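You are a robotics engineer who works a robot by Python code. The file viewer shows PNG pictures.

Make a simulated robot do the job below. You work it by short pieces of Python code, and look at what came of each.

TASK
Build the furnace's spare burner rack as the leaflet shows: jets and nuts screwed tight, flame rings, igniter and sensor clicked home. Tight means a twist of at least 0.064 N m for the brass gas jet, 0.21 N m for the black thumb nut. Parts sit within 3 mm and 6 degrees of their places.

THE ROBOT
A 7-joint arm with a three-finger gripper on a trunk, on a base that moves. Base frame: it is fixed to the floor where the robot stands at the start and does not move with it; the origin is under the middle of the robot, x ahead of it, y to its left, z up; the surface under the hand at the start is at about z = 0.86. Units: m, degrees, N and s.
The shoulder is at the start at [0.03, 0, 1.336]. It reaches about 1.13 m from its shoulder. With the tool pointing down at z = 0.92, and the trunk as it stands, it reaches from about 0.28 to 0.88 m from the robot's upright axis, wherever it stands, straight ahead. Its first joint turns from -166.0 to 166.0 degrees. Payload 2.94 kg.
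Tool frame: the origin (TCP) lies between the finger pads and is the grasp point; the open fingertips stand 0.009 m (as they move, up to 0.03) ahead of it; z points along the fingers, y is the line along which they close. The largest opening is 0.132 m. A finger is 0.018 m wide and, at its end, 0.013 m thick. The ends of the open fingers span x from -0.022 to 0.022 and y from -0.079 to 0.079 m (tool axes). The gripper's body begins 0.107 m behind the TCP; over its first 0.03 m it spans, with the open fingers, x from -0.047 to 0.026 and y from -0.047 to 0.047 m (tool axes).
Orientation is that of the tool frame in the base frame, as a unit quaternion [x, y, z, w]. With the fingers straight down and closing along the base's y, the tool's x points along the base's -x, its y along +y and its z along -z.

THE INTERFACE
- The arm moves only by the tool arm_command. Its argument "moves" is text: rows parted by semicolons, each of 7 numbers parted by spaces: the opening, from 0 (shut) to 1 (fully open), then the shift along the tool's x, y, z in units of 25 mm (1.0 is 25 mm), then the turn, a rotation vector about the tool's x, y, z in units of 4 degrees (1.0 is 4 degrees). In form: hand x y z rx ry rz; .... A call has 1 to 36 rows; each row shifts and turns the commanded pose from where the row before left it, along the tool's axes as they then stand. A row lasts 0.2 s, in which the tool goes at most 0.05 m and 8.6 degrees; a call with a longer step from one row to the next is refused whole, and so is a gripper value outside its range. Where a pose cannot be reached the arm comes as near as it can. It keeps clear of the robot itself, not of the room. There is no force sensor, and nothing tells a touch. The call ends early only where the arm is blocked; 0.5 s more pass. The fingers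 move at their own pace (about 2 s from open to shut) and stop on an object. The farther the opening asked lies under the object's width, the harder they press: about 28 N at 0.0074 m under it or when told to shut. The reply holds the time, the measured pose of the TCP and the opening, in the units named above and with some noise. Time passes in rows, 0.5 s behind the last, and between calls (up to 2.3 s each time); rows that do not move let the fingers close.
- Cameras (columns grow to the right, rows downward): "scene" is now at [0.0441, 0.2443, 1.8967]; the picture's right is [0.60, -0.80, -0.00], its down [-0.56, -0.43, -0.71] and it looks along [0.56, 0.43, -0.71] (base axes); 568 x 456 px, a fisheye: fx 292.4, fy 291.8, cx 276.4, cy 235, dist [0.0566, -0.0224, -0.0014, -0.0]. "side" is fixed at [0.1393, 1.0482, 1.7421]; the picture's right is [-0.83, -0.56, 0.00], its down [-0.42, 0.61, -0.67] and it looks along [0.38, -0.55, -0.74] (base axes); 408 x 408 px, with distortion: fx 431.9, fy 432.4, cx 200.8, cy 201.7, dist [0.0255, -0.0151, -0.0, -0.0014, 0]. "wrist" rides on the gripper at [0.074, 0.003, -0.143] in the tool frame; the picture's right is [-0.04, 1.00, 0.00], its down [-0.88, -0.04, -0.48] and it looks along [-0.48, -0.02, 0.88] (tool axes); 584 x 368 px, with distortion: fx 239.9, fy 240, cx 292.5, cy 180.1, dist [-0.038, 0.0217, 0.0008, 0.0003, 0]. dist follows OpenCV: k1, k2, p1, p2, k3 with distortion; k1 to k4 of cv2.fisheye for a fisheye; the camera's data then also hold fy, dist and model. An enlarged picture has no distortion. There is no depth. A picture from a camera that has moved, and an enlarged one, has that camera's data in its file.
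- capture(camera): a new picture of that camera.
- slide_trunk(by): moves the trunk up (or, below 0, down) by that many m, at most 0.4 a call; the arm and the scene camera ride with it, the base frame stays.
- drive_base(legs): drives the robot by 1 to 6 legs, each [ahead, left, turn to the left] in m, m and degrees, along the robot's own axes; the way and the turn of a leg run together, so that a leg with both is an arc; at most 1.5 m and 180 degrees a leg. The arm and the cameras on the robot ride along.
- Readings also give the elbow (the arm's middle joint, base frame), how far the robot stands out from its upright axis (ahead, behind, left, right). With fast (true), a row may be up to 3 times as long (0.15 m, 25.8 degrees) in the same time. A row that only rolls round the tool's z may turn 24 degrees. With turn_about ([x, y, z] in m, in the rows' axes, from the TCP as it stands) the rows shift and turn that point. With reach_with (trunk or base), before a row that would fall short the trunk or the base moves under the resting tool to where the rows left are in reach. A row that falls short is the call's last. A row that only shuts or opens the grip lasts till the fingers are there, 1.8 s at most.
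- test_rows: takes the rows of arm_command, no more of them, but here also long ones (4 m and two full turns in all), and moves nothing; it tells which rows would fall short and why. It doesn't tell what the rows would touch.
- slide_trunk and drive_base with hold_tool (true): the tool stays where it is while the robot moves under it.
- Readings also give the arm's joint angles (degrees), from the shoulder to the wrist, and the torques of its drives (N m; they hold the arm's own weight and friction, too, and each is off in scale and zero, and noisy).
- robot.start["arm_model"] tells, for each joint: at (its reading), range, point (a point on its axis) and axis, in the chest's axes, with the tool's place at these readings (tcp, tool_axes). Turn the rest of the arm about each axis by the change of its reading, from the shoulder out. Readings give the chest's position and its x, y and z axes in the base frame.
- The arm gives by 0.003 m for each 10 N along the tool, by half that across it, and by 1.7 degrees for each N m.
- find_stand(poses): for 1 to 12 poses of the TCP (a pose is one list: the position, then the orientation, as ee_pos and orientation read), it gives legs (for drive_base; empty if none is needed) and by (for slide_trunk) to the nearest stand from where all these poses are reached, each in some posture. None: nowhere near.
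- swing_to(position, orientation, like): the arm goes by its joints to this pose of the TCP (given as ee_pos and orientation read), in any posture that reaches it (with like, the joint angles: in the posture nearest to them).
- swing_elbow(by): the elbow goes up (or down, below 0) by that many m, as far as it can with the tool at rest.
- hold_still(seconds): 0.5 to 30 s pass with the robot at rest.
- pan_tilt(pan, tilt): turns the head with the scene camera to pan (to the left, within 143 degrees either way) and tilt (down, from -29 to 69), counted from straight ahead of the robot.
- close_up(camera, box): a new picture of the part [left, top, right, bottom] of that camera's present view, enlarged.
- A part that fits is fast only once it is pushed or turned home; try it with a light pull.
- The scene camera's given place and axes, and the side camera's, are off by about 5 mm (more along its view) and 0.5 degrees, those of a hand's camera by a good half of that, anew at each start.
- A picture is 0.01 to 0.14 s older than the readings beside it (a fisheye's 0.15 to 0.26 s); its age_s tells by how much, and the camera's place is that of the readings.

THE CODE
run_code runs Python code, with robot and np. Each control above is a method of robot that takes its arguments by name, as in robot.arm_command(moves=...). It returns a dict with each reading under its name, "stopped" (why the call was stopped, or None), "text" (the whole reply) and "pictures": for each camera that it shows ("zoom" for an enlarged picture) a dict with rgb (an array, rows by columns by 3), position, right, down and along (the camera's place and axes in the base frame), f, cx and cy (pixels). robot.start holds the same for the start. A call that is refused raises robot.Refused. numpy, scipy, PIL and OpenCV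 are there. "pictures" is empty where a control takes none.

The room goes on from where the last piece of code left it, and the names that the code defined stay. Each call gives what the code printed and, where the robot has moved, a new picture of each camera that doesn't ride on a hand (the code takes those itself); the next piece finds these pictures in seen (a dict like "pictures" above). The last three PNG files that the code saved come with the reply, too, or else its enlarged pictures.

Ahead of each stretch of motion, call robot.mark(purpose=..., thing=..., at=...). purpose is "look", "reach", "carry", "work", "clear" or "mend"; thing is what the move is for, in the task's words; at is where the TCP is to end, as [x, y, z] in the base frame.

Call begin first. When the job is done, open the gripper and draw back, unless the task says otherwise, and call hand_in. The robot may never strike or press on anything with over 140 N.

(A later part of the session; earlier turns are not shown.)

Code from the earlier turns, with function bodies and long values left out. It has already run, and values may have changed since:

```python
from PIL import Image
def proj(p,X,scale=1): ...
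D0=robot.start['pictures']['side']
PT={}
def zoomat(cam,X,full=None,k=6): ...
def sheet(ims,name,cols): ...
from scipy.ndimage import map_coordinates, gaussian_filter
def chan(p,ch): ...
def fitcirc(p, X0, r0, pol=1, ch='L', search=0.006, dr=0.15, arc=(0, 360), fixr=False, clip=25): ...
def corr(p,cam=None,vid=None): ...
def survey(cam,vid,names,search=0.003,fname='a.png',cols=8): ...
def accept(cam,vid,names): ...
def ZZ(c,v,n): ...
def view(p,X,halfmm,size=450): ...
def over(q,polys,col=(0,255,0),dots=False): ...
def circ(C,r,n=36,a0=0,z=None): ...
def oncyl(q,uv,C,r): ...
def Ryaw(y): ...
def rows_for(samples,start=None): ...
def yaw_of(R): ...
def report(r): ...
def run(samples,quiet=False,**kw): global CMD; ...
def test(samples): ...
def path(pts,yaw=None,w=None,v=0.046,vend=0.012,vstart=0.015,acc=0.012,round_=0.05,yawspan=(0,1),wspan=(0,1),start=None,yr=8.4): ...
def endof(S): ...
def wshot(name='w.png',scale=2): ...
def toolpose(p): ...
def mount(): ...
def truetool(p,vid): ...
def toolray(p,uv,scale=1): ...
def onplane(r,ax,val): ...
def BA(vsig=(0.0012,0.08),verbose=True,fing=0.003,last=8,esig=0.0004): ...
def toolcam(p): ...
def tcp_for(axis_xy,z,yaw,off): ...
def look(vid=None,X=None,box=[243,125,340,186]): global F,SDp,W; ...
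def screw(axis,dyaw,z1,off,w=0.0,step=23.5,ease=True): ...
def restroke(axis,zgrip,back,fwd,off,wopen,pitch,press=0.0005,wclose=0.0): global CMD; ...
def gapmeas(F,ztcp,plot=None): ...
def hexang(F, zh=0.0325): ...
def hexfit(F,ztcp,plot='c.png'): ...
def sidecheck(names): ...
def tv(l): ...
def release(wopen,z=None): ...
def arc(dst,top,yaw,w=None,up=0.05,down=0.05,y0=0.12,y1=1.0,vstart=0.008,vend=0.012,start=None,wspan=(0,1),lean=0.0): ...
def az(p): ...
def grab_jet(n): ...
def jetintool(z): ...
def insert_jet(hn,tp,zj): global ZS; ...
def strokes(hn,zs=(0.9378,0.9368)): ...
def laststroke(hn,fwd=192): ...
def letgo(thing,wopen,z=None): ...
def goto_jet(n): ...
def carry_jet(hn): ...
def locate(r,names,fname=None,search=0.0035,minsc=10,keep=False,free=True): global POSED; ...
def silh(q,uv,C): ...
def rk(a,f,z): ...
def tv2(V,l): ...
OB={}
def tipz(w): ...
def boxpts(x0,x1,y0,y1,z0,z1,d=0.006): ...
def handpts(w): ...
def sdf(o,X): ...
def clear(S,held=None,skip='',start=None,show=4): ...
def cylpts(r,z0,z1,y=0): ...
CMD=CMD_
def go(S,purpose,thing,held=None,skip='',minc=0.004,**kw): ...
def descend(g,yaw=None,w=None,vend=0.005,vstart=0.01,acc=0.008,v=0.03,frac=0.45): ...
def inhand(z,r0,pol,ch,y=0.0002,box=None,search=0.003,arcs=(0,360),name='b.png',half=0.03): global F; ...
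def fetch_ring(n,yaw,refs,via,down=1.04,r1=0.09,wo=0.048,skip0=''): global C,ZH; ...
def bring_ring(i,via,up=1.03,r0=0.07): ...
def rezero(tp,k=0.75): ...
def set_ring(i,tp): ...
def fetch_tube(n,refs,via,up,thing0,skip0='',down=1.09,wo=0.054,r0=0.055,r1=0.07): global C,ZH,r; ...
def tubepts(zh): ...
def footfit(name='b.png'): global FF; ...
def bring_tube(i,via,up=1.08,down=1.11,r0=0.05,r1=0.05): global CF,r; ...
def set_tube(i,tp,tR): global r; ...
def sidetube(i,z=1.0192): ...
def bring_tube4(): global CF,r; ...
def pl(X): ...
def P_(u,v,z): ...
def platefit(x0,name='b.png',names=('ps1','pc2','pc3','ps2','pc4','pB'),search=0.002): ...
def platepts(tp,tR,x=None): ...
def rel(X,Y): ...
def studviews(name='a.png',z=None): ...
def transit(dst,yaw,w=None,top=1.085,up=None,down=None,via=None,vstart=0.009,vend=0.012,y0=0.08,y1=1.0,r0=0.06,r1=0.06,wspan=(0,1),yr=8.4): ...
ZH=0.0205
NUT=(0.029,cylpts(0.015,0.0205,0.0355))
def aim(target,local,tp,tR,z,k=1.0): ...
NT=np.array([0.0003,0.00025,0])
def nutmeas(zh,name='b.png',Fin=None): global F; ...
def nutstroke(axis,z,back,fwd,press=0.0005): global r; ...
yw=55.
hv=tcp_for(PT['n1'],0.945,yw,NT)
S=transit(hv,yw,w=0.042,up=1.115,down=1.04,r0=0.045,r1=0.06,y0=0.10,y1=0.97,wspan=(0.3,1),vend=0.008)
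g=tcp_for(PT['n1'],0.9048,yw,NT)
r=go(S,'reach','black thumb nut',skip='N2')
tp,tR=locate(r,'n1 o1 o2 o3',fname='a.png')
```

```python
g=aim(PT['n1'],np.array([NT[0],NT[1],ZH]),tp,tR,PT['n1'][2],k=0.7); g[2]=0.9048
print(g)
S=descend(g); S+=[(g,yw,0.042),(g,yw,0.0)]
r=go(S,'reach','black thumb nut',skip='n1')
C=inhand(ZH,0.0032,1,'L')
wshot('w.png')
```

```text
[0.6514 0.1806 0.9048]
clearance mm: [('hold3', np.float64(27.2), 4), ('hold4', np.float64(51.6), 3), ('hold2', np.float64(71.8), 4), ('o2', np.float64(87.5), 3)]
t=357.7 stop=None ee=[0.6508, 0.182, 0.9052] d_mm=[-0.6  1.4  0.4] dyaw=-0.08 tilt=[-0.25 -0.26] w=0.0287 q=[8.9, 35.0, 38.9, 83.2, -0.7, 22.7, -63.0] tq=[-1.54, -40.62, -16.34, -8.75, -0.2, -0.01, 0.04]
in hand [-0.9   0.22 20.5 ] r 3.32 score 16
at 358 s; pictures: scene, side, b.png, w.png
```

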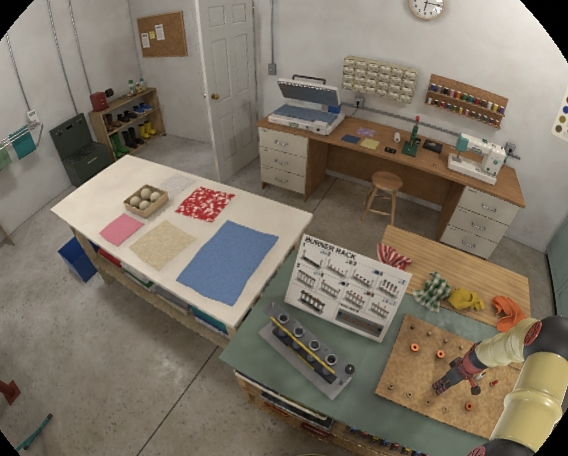

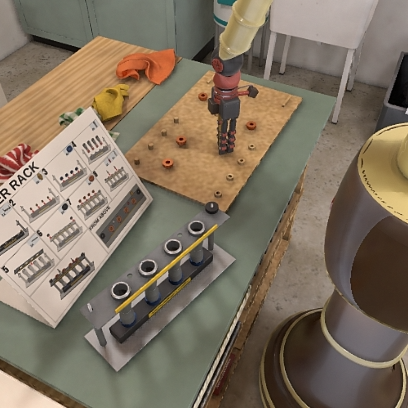

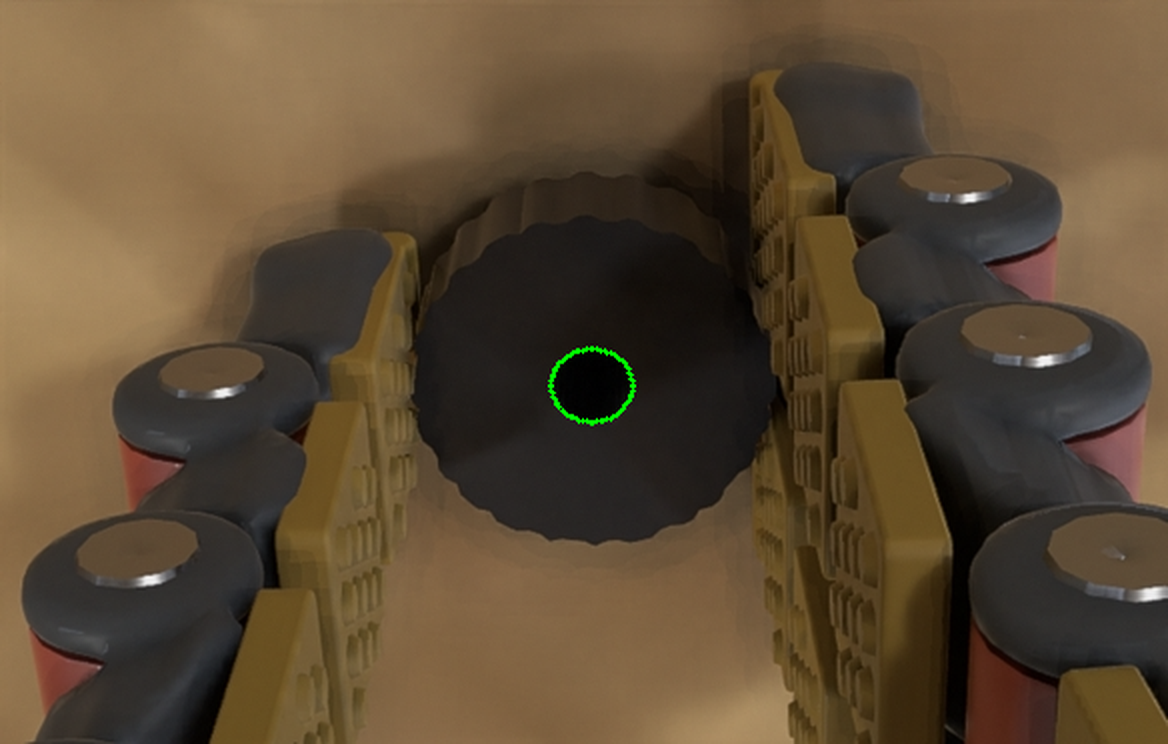

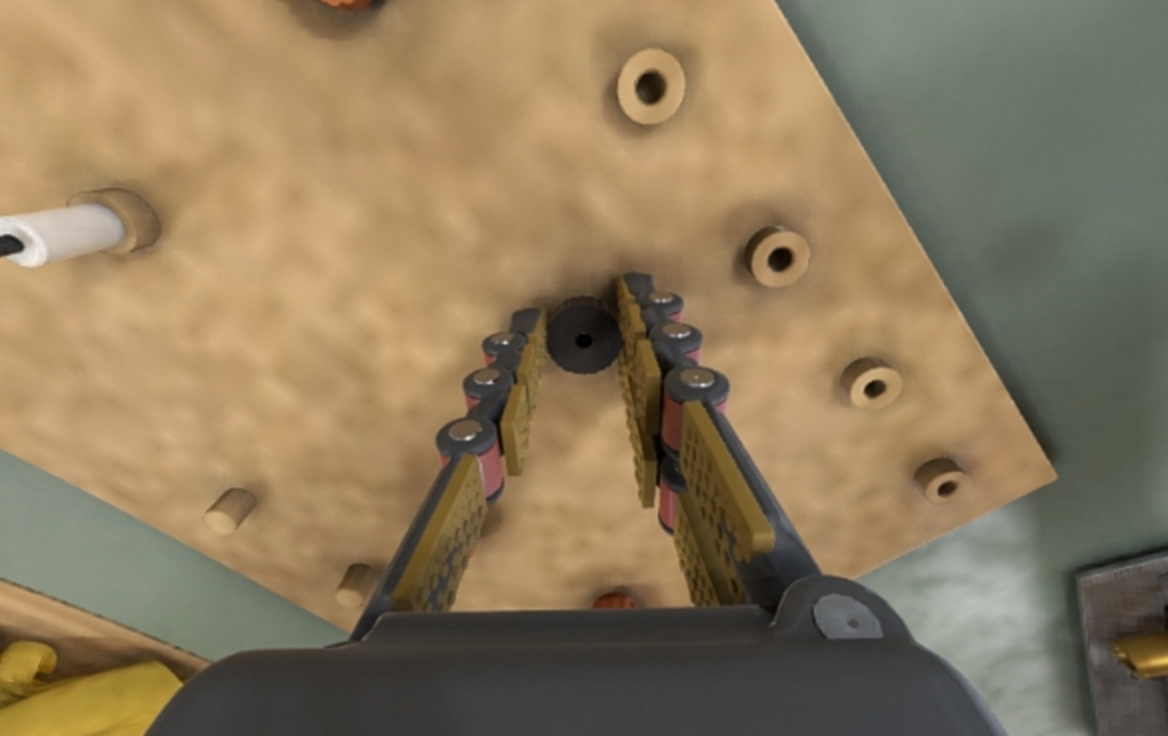

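```python
OB.pop('n1',None)
N1=np.array([C[0],C[1],0.])
yw=az(PT['s1'])+165
hv=tcp_for(PT['s1'],1.0775,yw,N1)
S=transit(hv,yw,up=1.06,down=1.115,via=[[0.585,0.50,1.125]],r0=0.07,r1=0.035,y0=0.06,y1=0.95,vend=0.006)
print(yw,len(S),test(S)[:200]); clear(S,held=(0.029,NUT))
for s in S[-6:]: print(np.round(s[0],4),round(s[1],1),s[2])
save=dict(CMD); CMD=dict(p=tcp_for(PT['s1'],1.044,yw,NT),yaw=yw,w=0.037)
clear(screw(PT['s1'],-330,1.044,NT,w=0.037,step=8)); CMD=save
```

```text
217.9615351404628 22 every row is in reach
Traceback (most recent call last):
  File "code109", line 6, in <module>
    print(yw,len(S),test(S)[:200]); clear(S,held=(0.029,NUT))
                                    ~~~~~^^^^^^^^^^^^^^^^^^^^
  File "code57", line 48, in clear
    if held: P=np.vstack([P,held[1]])
               ~~~~~~~~~^^^^^^^^^^^^^
ValueError: setting an array element with a sequence. The requested array has an inhomogeneous shape after 1 dimensions. The detected shape was (2,) + inhomogeneous part.
at 358 s; pictures: scene, side
```

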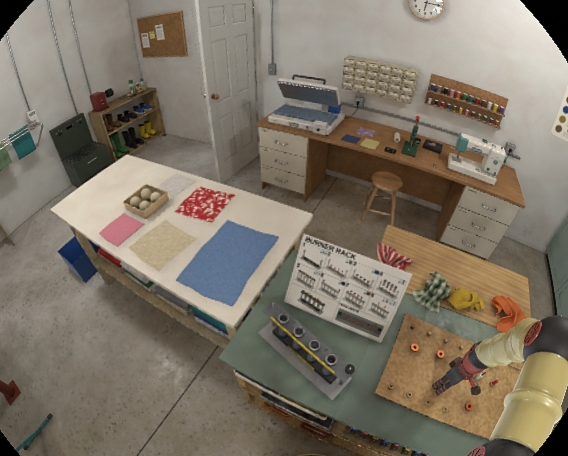

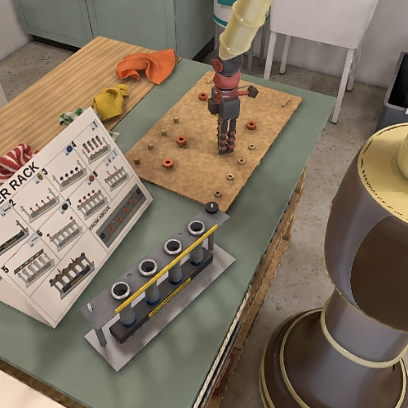

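```python
S=transit(hv,yw,up=1.06,down=1.115,via=[[0.555,0.50,1.125]],r0=0.07,r1=0.035,y0=0.06,y1=0.95,vend=0.006)
clear(S,held=NUT)
for s in S[-6:]: print(np.round(s[0],4),round(s[1],1),s[2])
save=dict(CMD); CMD=dict(p=tcp_for(PT['s1'],1.044,yw,NT),yaw=yw,w=0.037)
clear(screw(PT['s1'],-330,1.044,NT,w=0.037,step=8),show=6); CMD=save
```

```text
clearance mm: [('s1', np.float64(16.3), 21), ('T1', np.float64(31.1), 21), ('plate', np.float64(35.0), 21), ('hold3', np.float64(35.3), 0)]
[0.5405 0.7153 1.1187] 185.5 0.0
[0.5375 0.7591 1.1174] 193.8 0.0
[0.5346 0.8015 1.1162] 202.1 0.0
[0.5325 0.8326 1.1079] 210.5 0.0
[0.5319 0.8422 1.0887] 218.0 0.0
[0.5318 0.8429 1.0775] 218.0 0.0
clearance mm: [('plate', np.float64(6.6), 0), ('T1', np.float64(6.7), 3), ('lip', np.float64(9.2), 8), ('s1', np.float64(15.3), 36), ('s1post', np.float64(15.5), 36), ('T2', np.float64(69.2), 2)]
at 358 s; pictures: none, as the robot has not moved
```

```python
r=go(S,'carry','black thumb nut',held=NUT)
tp,tR=locate(r,'T1 T2 T3 T4 g1',fname='a.png')
C=inhand(ZH,0.0032,1,'L')
wshot('w.png')
print('nut bottom - stud top', ((tp+tR@np.r_[C[:2],0.0355]-PT['s1'])*1000).round(2))
```

```text
clearance mm: [('s1', np.float64(16.3), 21), ('T1', np.float64(31.1), 21), ('plate', np.float64(35.0), 21), ('hold3', np.float64(35.3), 0)]
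t=363.3 stop=None ee=[0.5301, 0.844, 1.0772] d_mm=[-1.7  1.1 -0.3] dyaw=-0.04 tilt=[0. 0.] w=0.0287 q=[-53.0, 40.8, 20.6, 66.9, 0.1, 51.3, -164.8] tq=[-1.53, -47.93, -20.18, -14.77, -0.19, -0.17, 0.03]
locate ['T3'] tcp [0.5307 0.8431 1.0776] -cmd [-1.18  0.23  0.06] dyaw 0.05 tilt [-0.09 -0.01] res [0.01]
in hand [-0.97  0.21 20.5 ] r 3.29 score 22
nut bottom - stud top [-1.3   0.19 12.36]
at 363 s; pictures: scene, side, a.png, b.png, w.png
```

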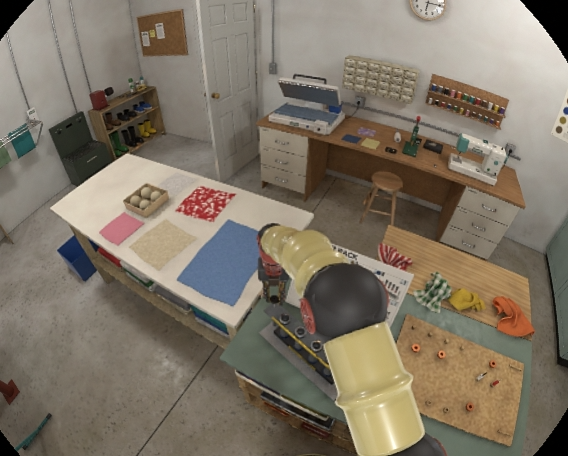

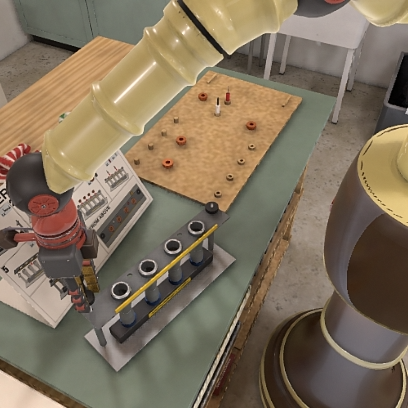

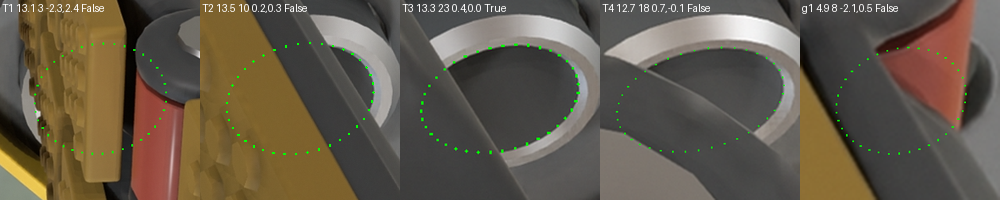

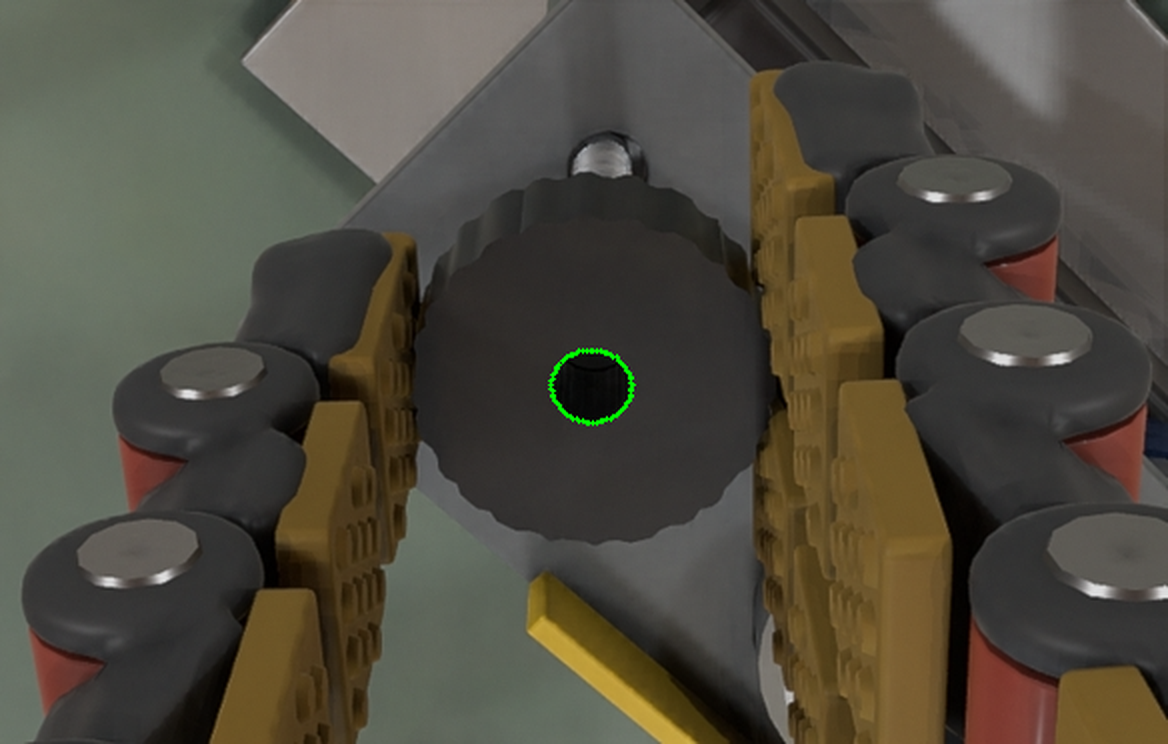

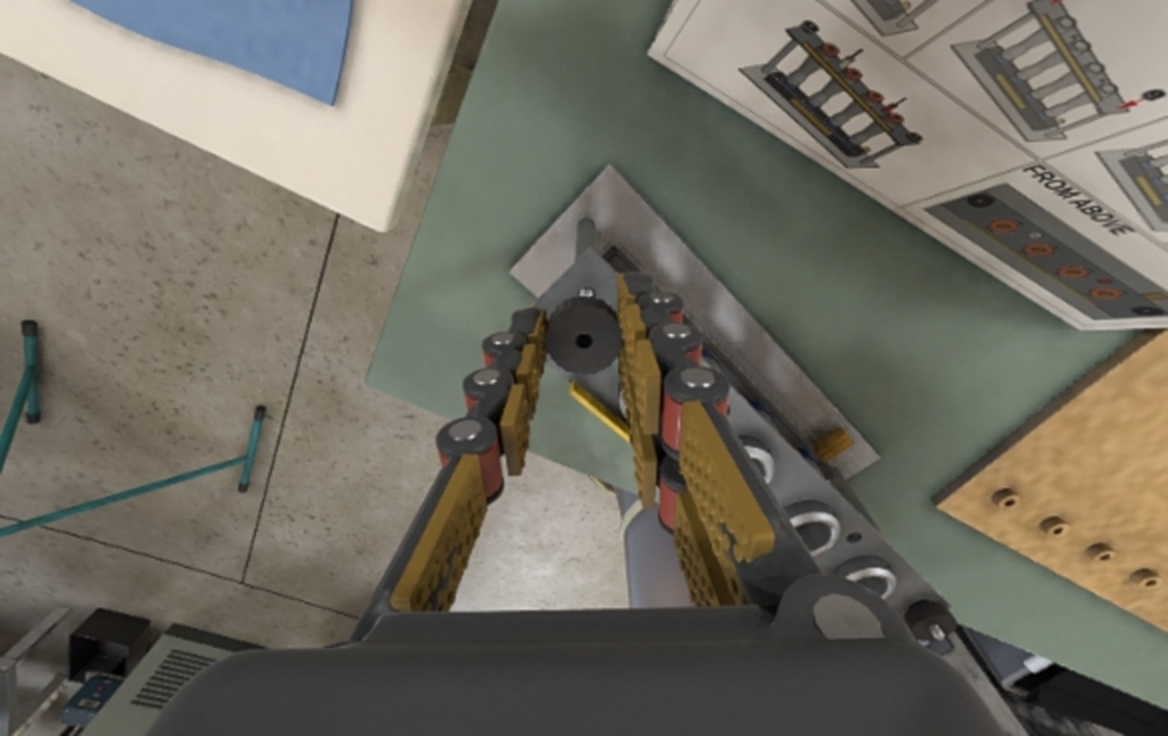

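```python
W=wshot(None); full=POSED(W)
p=POSED(zoomat('wrist',np.r_[PT['s1'][:2],1.012],full))
q=view(p,np.r_[PT['s1'][:2],1.012],12,700)
im1=over(q,[circ(np.r_[PT['s1'][:2],1.008],0.0039,36),circ(np.r_[PT['s1'][:2],1.008],0.003,24),circ(np.r_[PT['s1'][:2],1.004],0.003,24),circ(np.r_[PT['s1'][:2],1.018],0.003,24)],dots=True)
ps=corr(zoomat('side',PT['s1'],corr(D0,'side')))
qs=view(ps,PT['s1']+[0,0,0.008],35,700)
nb=tp+tR@np.r_[C[:2],0.0355]; nt=tp+tR@np.r_[C[:2],ZH]
im2=over(qs,[circ(PT['s1'],0.003,12),circ(nb,0.015,36),circ(nt,0.015,36),circ(np.r_[PT['s1'][:2],1.008],0.0039,16)],dots=True)
sheet([im1,im2],'a.png',2)
sheet([Image.fromarray(q['rgb']),Image.fromarray(qs['rgb'])],'b.png',2)
```

```text
at 363 s; pictures: a.png, b.png
```

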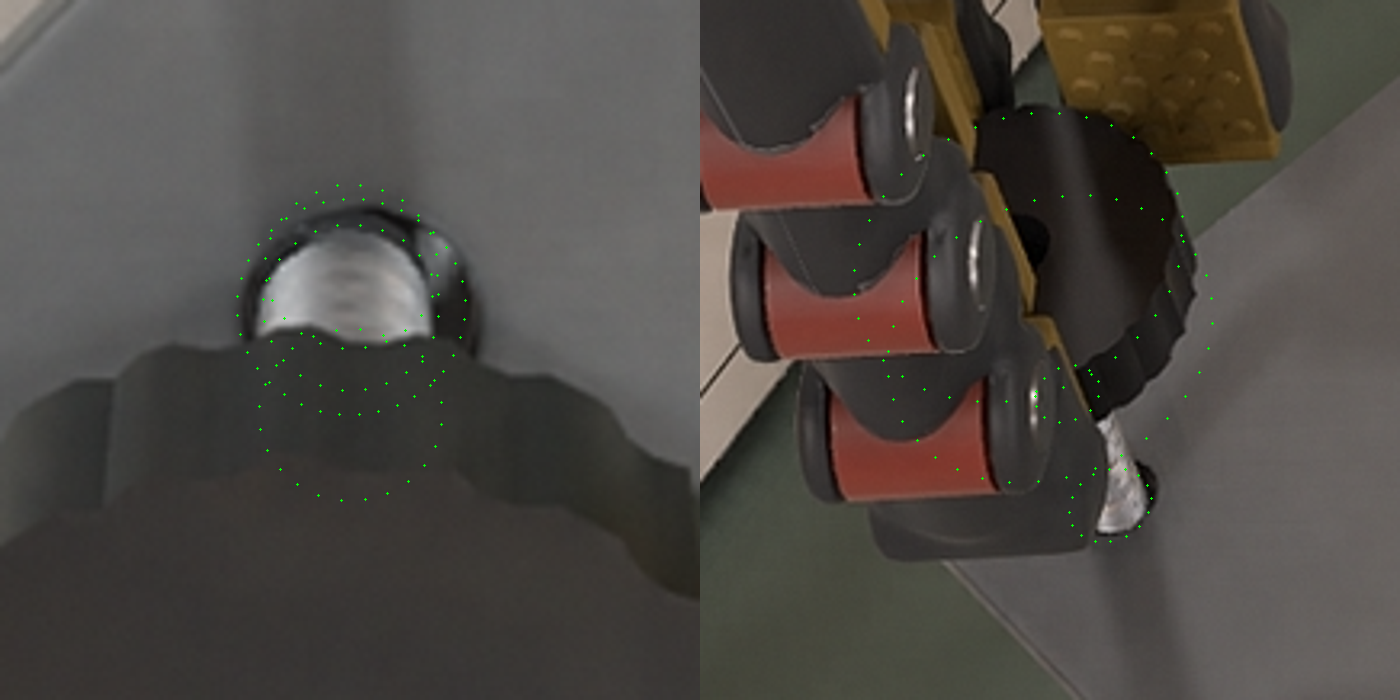

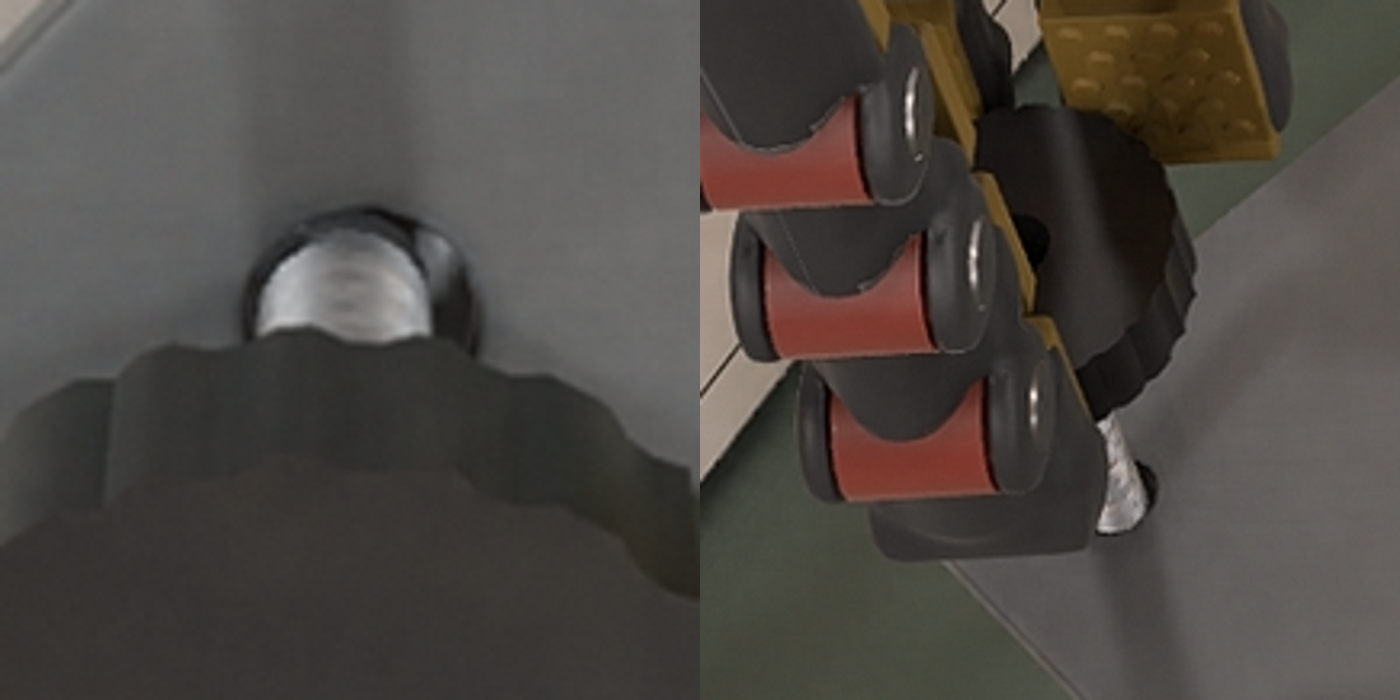

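```python
def edges_line(p,X,zs,r=0.003,span=0.0016):
    # silhouette edges of an upright cylinder: lateral offsets (mm) of left and right edge
    d=np.array(X)-p['position']; d[2]=0; d/=np.linalg.norm(d); t=np.array([d[1],-d[0],0]); g=gaussian_filter(chan(p,'L'),0.7)
    s=np.arange(-r-span,r+span,0.00002); prof=np.mean([map_coordinates(g,proj(p,np.r_[X[:2],z]+s[:,None]*t)[:,::-1].T,order=1) for z in zs],0)
    dg=np.gradient(gaussian_filter(prof,3)); L=s[np.argmax(dg*(s<-r+span))]; R=s[np.argmin(dg*(s>r-span))]
    return L*1e3,R*1e3,t
print('wrist stud edges',edges_line(p,PT['s1'],[1.0075,1.008,1.0085]))
print('side stud edges',edges_line(ps,PT['s1'],[1.009,1.010,1.011]), edges_line(ps,PT['s1'],[1.014,1.016,1.018]))
for a in [(-60,100),(-30,70)]:
    Ch,rr,sc=fitcirc(p,np.r_[PT['s1'][:2],1.008],0.0039,1,'L',search=0.002,dr=0.03,arc=a); print('hole wrist',((Ch-PT['s1'])*1e3).round(2),rr,sc)
Cst,rr,sc=fitcirc(p,np.r_[PT['s1'][:2],1.002],0.003,-1,'L',search=0.003,dr=0.02,arc=(-20,95)); print('stud foot wrist',((Cst-PT['s1'])*1e3).round(2),rr,sc)
Ch2,rr,sc=fitcirc(ps,np.r_[PT['s1'][:2],1.008],0.0039,1,'L',search=0.002,dr=0.03,arc=(100,300)); print('hole side',((Ch2-PT['s1'])*1e3).round(2),rr,sc)
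Cn,rr,sc=fitcirc(ps,nt,0.0032,1,'L',search=0.003,dr=0.03,arc=(140,300)); print('nut hole side',((Cn-PT['s1'])*1e3).round(2),rr,sc)
Cn2,rr2,sc=fitcirc(ps,nt,0.01485,1,'L',search=0.003,dr=0.005,arc=(225,330)); print('nut rim side',((Cn2-PT['s1'])*1e3).round(2),rr2,sc)
sheet([over(q,[circ(Ch,0.0039),circ(Cst,0.003)],dots=True),over(qs,[circ(Ch2,0.0039,16),circ(Cn,0.0032,16),circ(Cn2,rr2,48)],dots=True)],'a.png',2)
```

```text
wrist stud edges (np.float64(-2.639999999999995), np.float64(3.08000000000002), array([-0.5828,  0.8126,  0.    ]))
side stud edges (np.float64(-1.7399999999999924), np.float64(3.4200000000000204), array([-0.4711, -0.8821,  0.    ])) (np.float64(-3.819999999999998), np.float64(2.94000000000002), array([-0.4711, -0.8821,  0.    ]))
hole wrist [ -0.2   -0.59 -21.7 ] 0.004187280722873512 17.19254699019056
hole wrist [ -0.01  -0.66 -21.7 ] 0.004089306340063994 16.21770472424819
stud foot wrist [ -2.07  -1.36 -27.7 ] 0.002995345926363931 32.64389423868419
hole side [  7.78   2.7  -21.7 ] 0.007751221110262379 20.697831116985643
nut hole side [-0.83 -1.14 27.36] 0.0023398466251233585 13.922396774954755
nut rim side [-0.13 -0.39 27.36] 0.014836006159147264 13.939059973482943
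at 363 s; pictures: a.png
```

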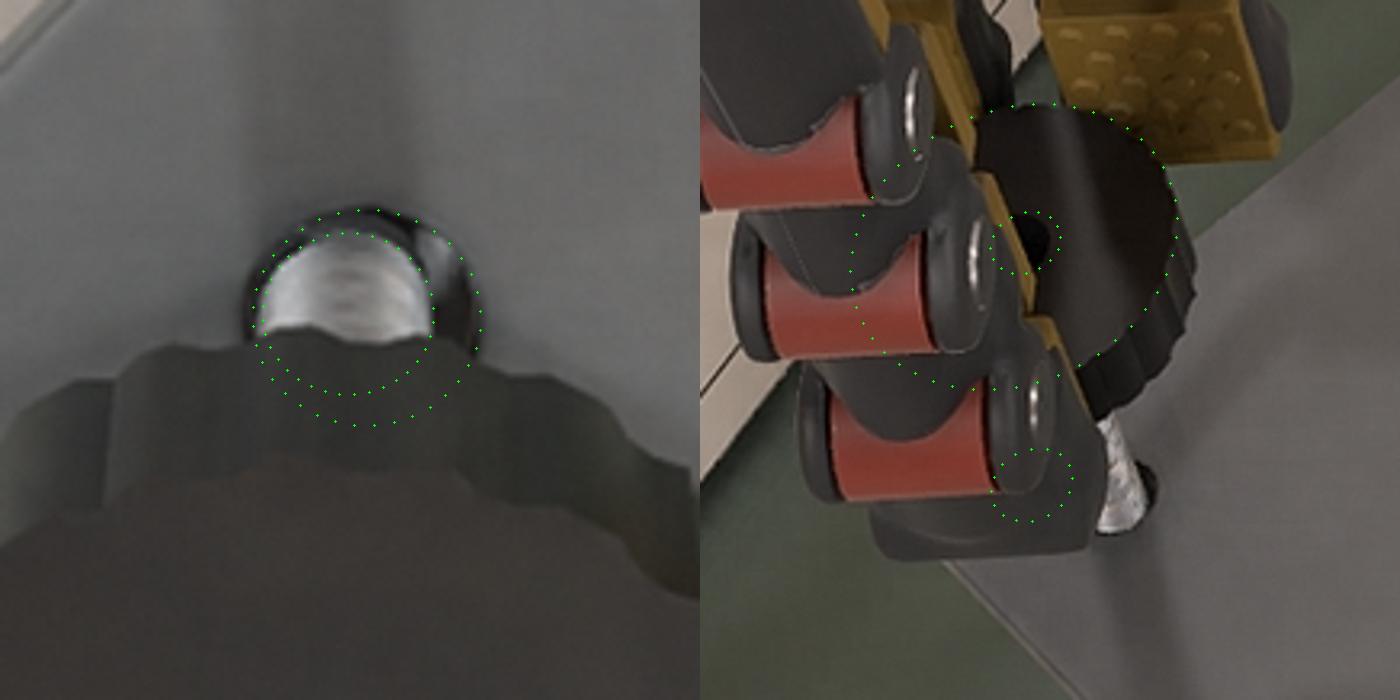

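```python
g=CMD['p']+np.array([0.0009,-0.0002,-0.0103])
S=path([g],v=0.006,vstart=0.004,vend=0.003)
r=go(S,'carry','black thumb nut',held=NUT,skip='s1')
def nutoff(name='a.png'):
    global tp,tR,p,ps
    tp,tR=locate(r,'T3',fname=None)
    nt=tp+tR@np.r_[C[:2],ZH]; nb=tp+tR@np.r_[C[:2],0.0355]
    print('model nut bottom - stud',((nb-PT['s1'])*1e3).round(2))
    ps=corr(zoomat('side',PT['s1'],corr(D0,'side'))); qs=view(ps,PT['s1']+[0,0,0.008],35,700)
    Cn2,rr2,sc=fitcirc(ps,nt,0.01485,1,'L',search=0.003,dr=0.005,arc=(225,330),fixr=True); print('nut rim side',((Cn2-PT['s1'])*1e3).round(2),sc,'lateral',((Cn2-PT['s1'])@[-.4711,-.8821,0])*1e3)
    W=wshot(None); full=POSED(W); p=POSED(zoomat('wrist',np.r_[PT['s1'][:2],1.012],full)); q=view(p,np.r_[PT['s1'][:2],1.022],22,700)
    sheet([over(q,[circ(np.r_[PT['s1'][:2],1.008],0.0039,36)],dots=True),over(qs,[circ(Cn2,rr2,48)],dots=True)],name,2)
nutoff()
```

```text
clearance mm: [('T1', np.float64(22.8), 1), ('plate', np.float64(24.7), 1), ('s1post', np.float64(30.2), 1), ('lip', np.float64(37.5), 1)]
t=364.2 stop=None ee=[0.5325, 0.8441, 1.0672] d_mm=[-0.2  1.4  0. ] dyaw=-0.04 tilt=[-0.11 -0.04] w=0.0287 q=[-52.9, 41.5, 21.0, 66.6, 0.1, 50.5, -164.9] tq=[-1.2, -49.79, -20.37, -14.59, -0.22, -0.26, -0.01]
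locate ['T3'] tcp [0.5326 0.8432 1.0668] -cmd [-0.17  0.56 -0.45] dyaw -0.02 tilt [0.02 0.13] res [0.01]
model nut bottom - stud [0.68 0.42 1.55]
nut rim side [ 1.2  -0.11 16.55] 16.405195299707266 lateral -0.47041596301155886
at 364 s; pictures: scene, side, a.png
```

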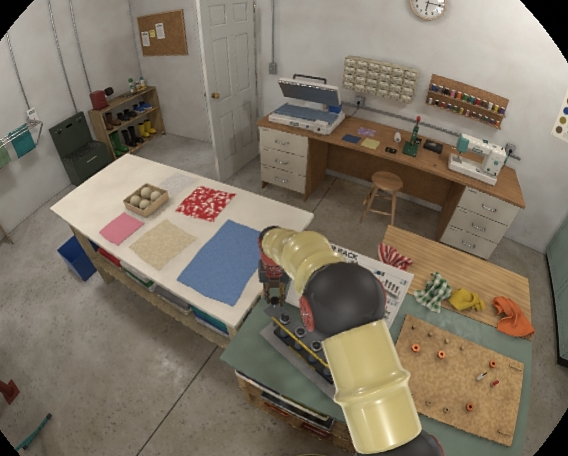

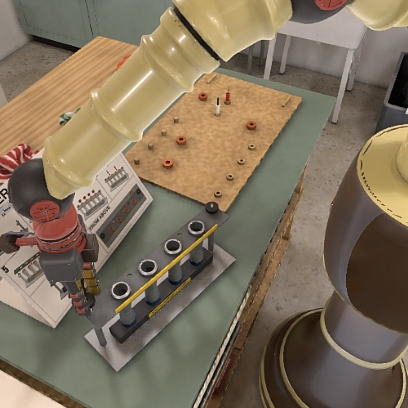

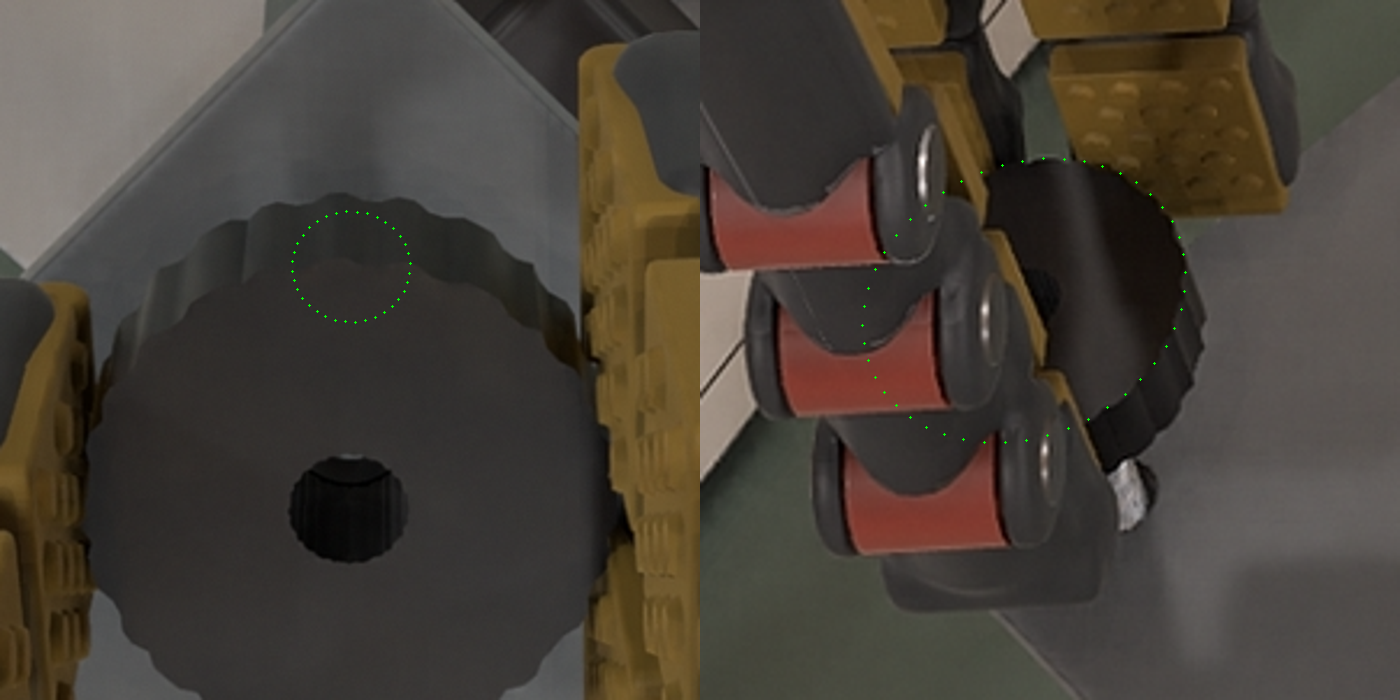

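```python
a=CMD['p']+np.array([-0.0006,-0.0004,0]); y=CMD['yaw']
S=[(np.r_[a[:2],z],y,0.) for z in (1.0665,1.0645,1.0615,1.0575,1.0535,1.0505,1.0485)]
r=go(S,'carry','black thumb nut',held=NUT,skip='s1 s1post plate')
nutoff(); nutmeas(ZH)
```

```text
clearance mm: [('T1', np.float64(14.5), 6), ('lip', np.float64(33.8), 5), ('T2', np.float64(76.8), 6), ('k1', np.float64(100.6), 6)]
t=365.8 stop=None ee=[0.5302, 0.843, 1.0492] d_mm=[-1.9  0.7  0.7] dyaw=-0.04 tilt=[-0.11 -0.04] w=0.0287 q=[-52.9, 42.7, 21.6, 66.4, 0.1, 49.0, -164.9] tq=[-1.09, -50.68, -20.86, -14.57, -0.17, -0.16, 0.11]
locate [] tcp [0.5314 0.8425 1.0484] -cmd [-0.72  0.25 -0.11] dyaw -0.02 tilt [-0.04  0.08] res []
model nut bottom - stud [ -0.5   -0.33 -16.81]
nut rim side [-0.5  -0.3  -1.81] 14.588262040033612 lateral 0.4990943888286694
stud stands 3.13 mm over the nut; centre x -0.95; teeth 24 score 0.79 phase in tool 1.0, in room 7.0 (of 15.0)
at 366 s; pictures: scene, side, a.png, b.png
```

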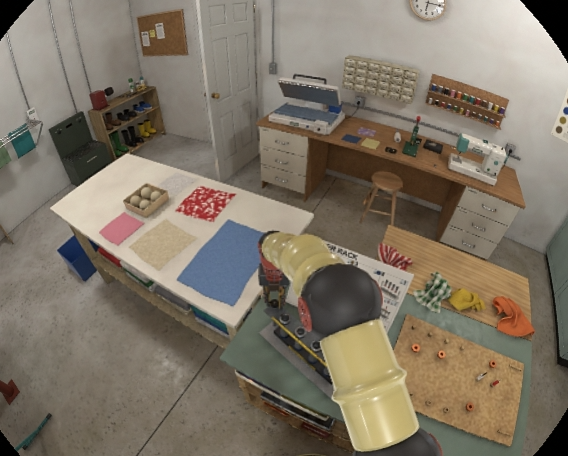

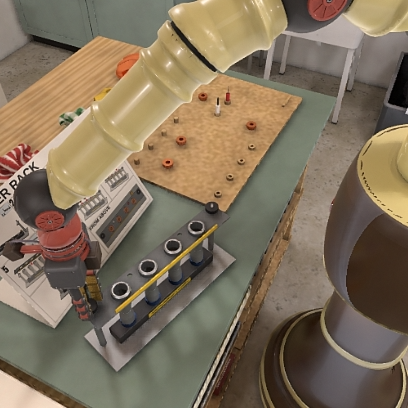

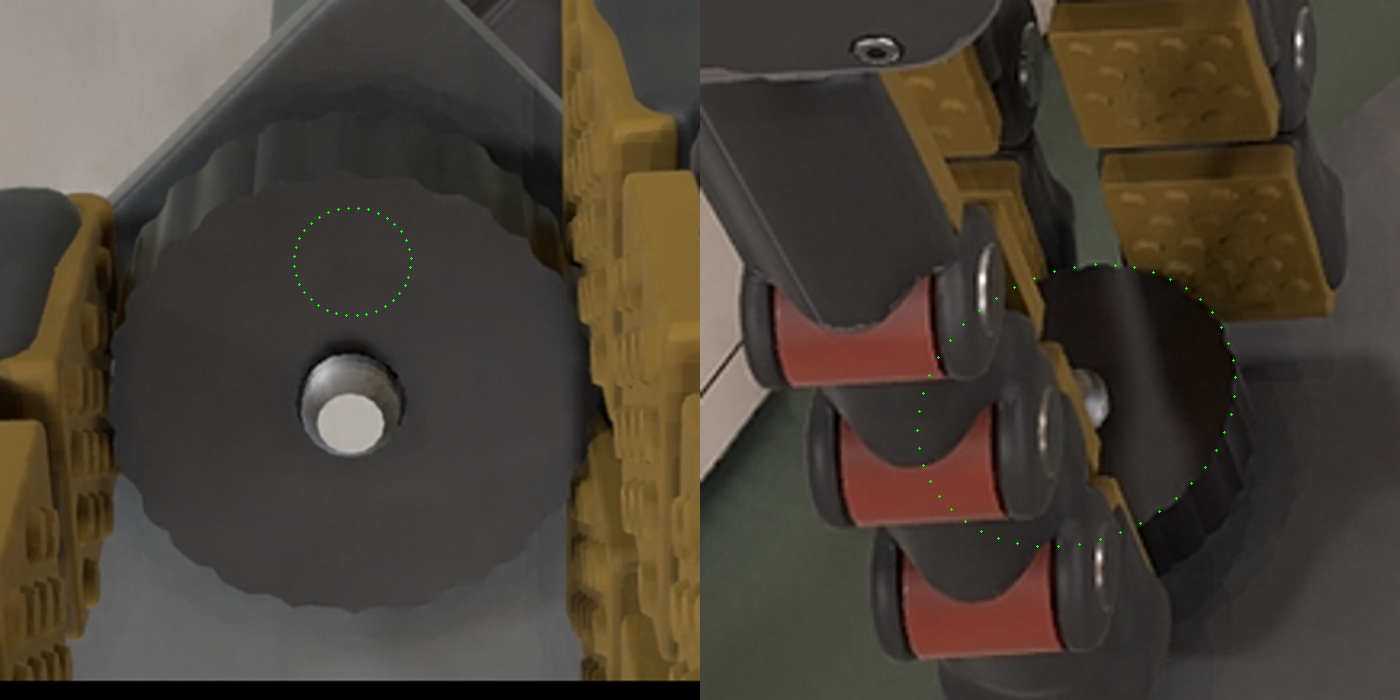

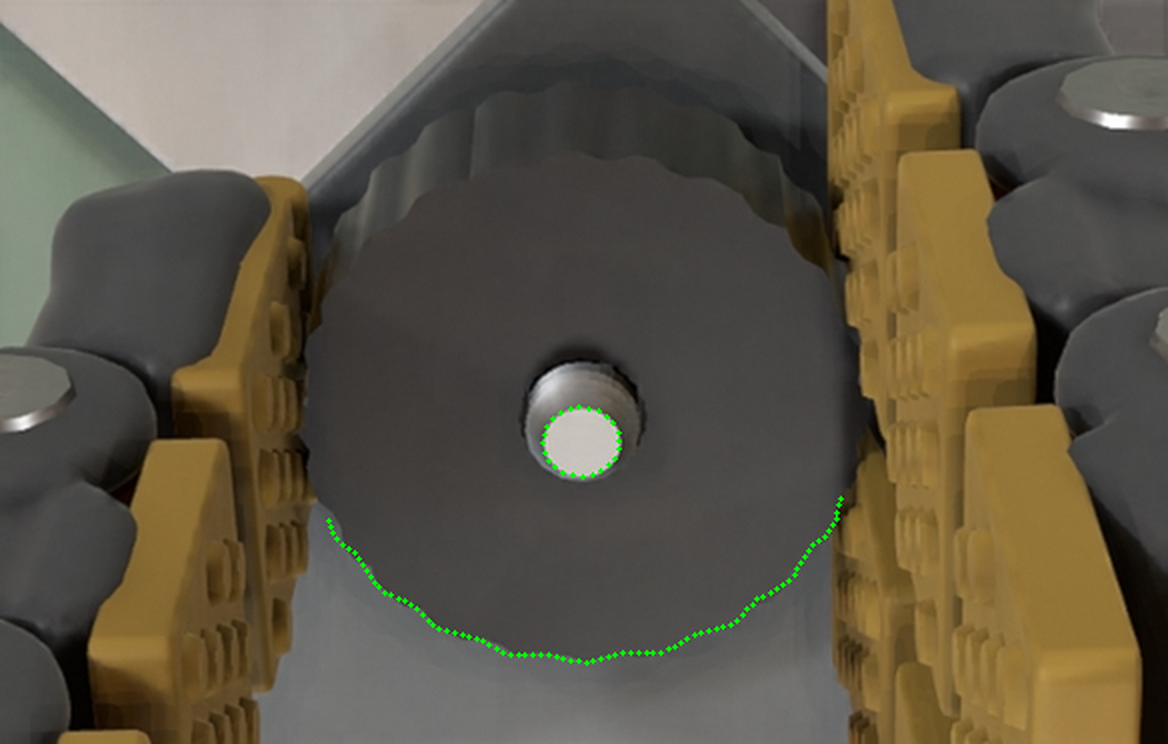

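```python
N1=np.array([-0.0009,0.0002,0]); AXN=np.array([0.5315,0.8417])
y=CMD['yaw']; save=dict(CMD)
S=[(np.r_[CMD['p'][:2],1.0458],y,0.)]; CMD=endof(S)
S+=screw(AXN,-330,1.0450,N1); CMD=save
robot.mark(purpose='work',thing='black thumb nut',at=S[-1][0].tolist())
r=run(S); nutmeas(ZH)
tp,tR=locate(r,'T1 T2 T3 T4 g1',fname='a.png',free=False)
```

```text
t=369.3 stop=None ee=[0.5298, 0.8434, 1.047] d_mm=[-1.9  0.8  2. ] dyaw=0.28 tilt=[-0.16  0.03] w=0.0287 q=[-53.0, 42.9, 22.3, 65.2, 0.1, 49.4, 164.9] tq=[-1.16, -44.1, -19.3, -14.79, -0.16, -1.18, 0.11]
stud stands 4.11 mm over the nut; centre x -0.95; teeth 24 score 0.85 phase in tool 1.5, in room 6.5 (of 15.0)
locate ['T1', 'T2'] tcp [0.5312 0.8429 1.0466] -cmd [-0.48  0.33  1.6 ] dyaw 0.32 tilt [-0.12  0.02] res [0.06 0.04]
at 369 s; pictures: scene, side, b.png, a.png
```

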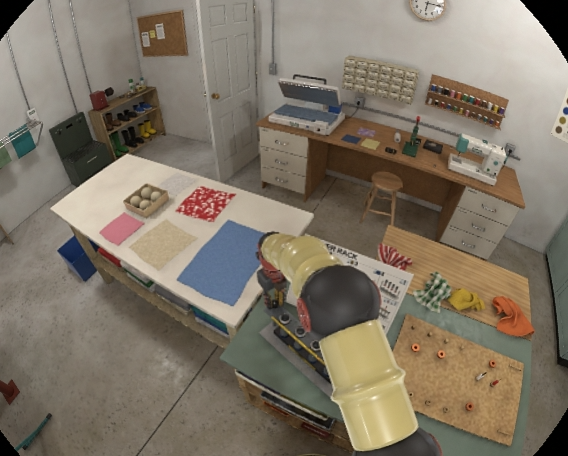

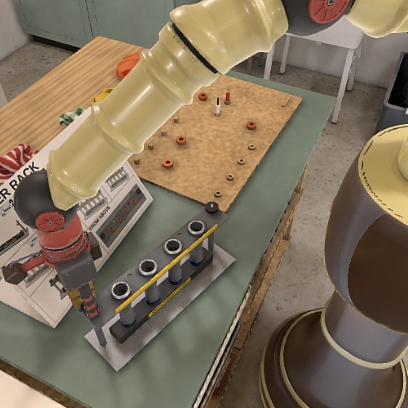

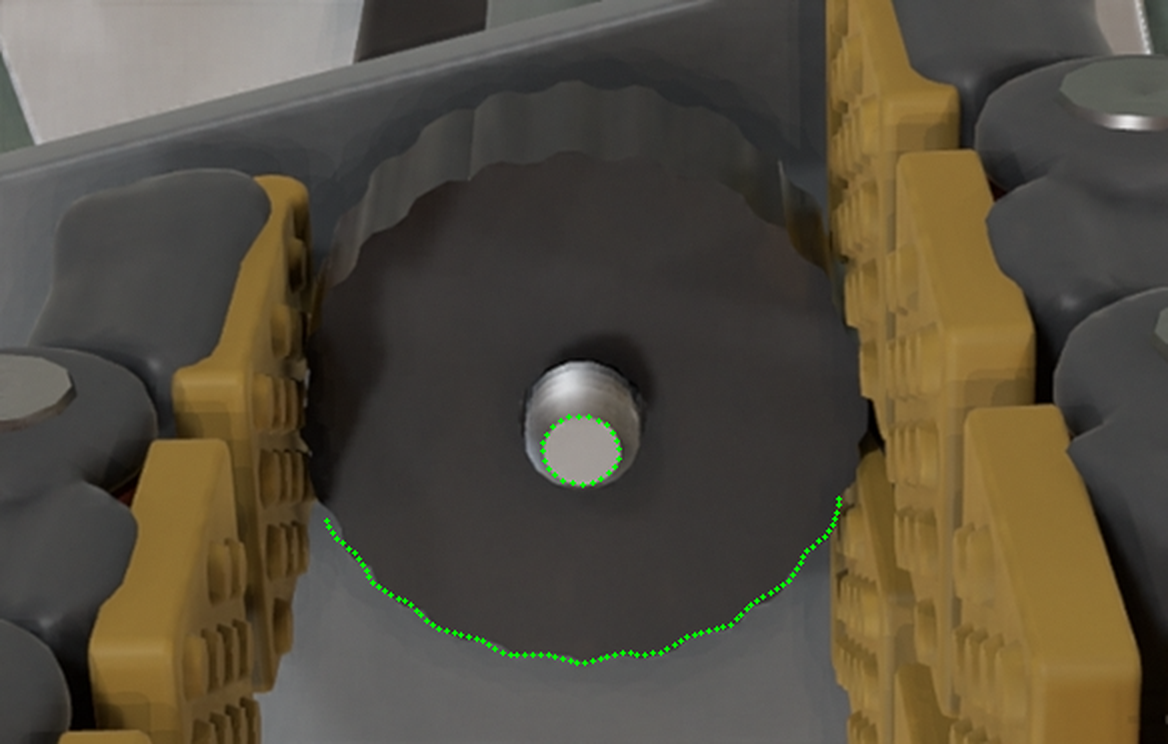

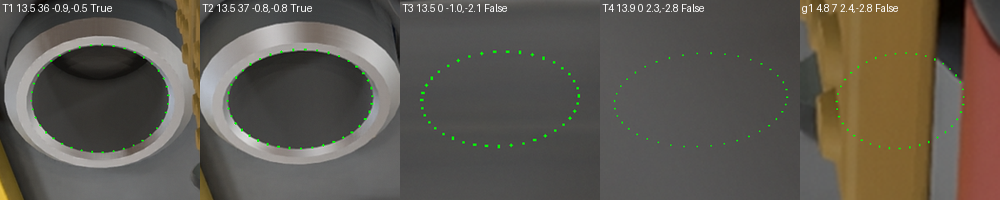

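```python
AXN=np.array([0.5314,0.8418])
nutstroke(AXN,1.0465,300,300)
```

```text
t=377.5 stop=None ee=[0.5289, 0.8416, 1.0436] d_mm=[-2.2 -0.  -1.4] dyaw=-0.23 tilt=[ 0.03 -0.25] w=0.0287 q=[-53.0, 42.9, 21.9, 66.2, -0.1, 48.8, 165.5] tq=[-0.78, -48.84, -21.19, -15.63, -0.12, -0.68, -0.03]
stud stands 4.77 mm over the nut; centre x -0.45; teeth 24 score 0.93 phase in tool 0.5, in room 7.5 (of 15.0)
at 377 s; pictures: scene, side, b.png
```

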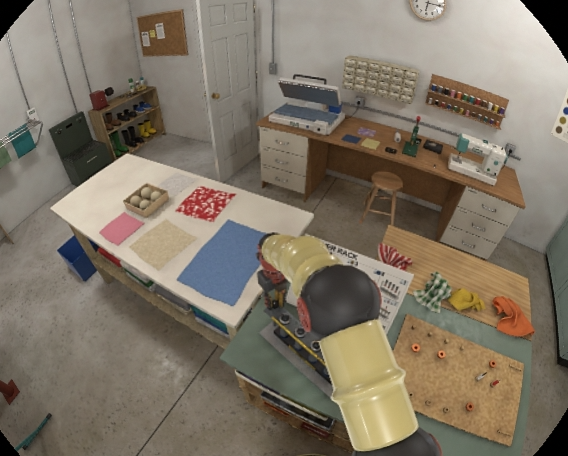

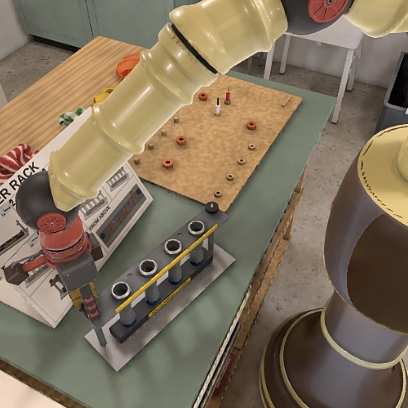

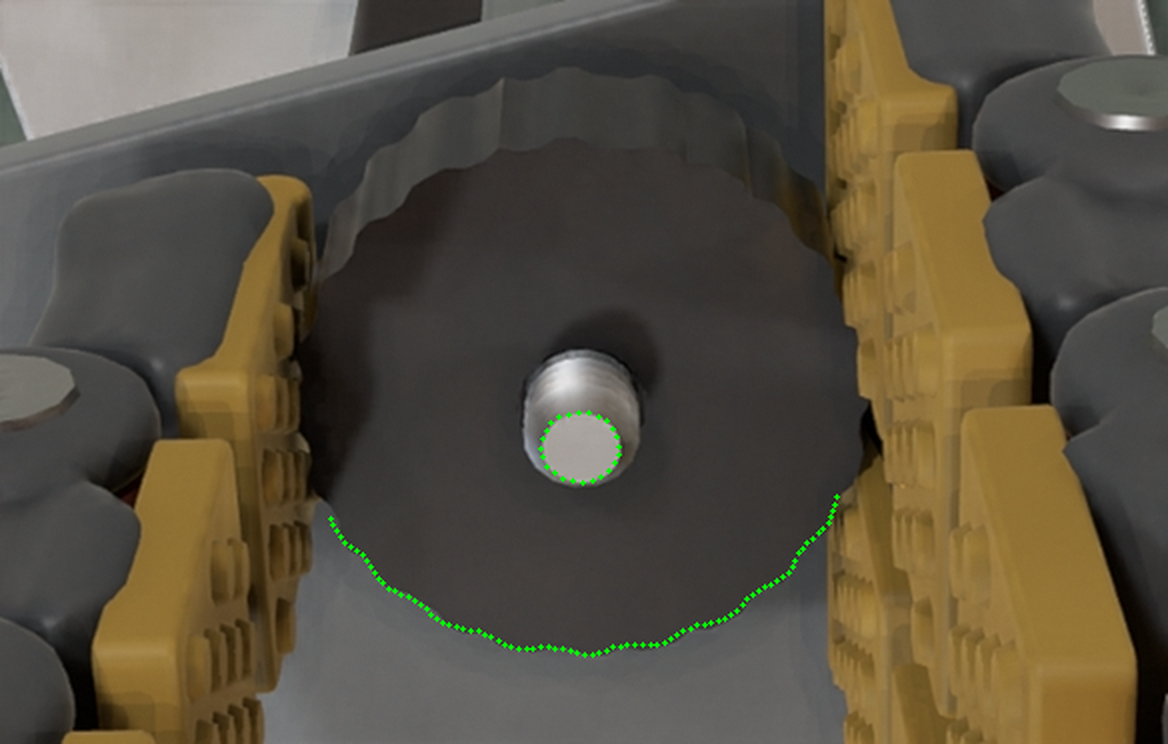

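```python
nutstroke(AXN,1.0457,300,300)
```

```text
t=385.8 stop=None ee=[0.5302, 0.8429, 1.0451] d_mm=[-0.9  1.3  0.9] dyaw=0.02 tilt=[-0.06  0.1 ] w=0.0287 q=[-52.9, 42.5, 22.4, 66.1, 0.3, 48.5, 164.9] tq=[1.85, -48.5, -20.04, -13.79, -0.37, 0.0, -0.01]
stud stands 5.53 mm over the nut; centre x -1.05; teeth 24 score 0.81 phase in tool 0.5, in room 7.5 (of 15.0)
at 386 s; pictures: scene, side, b.png
```

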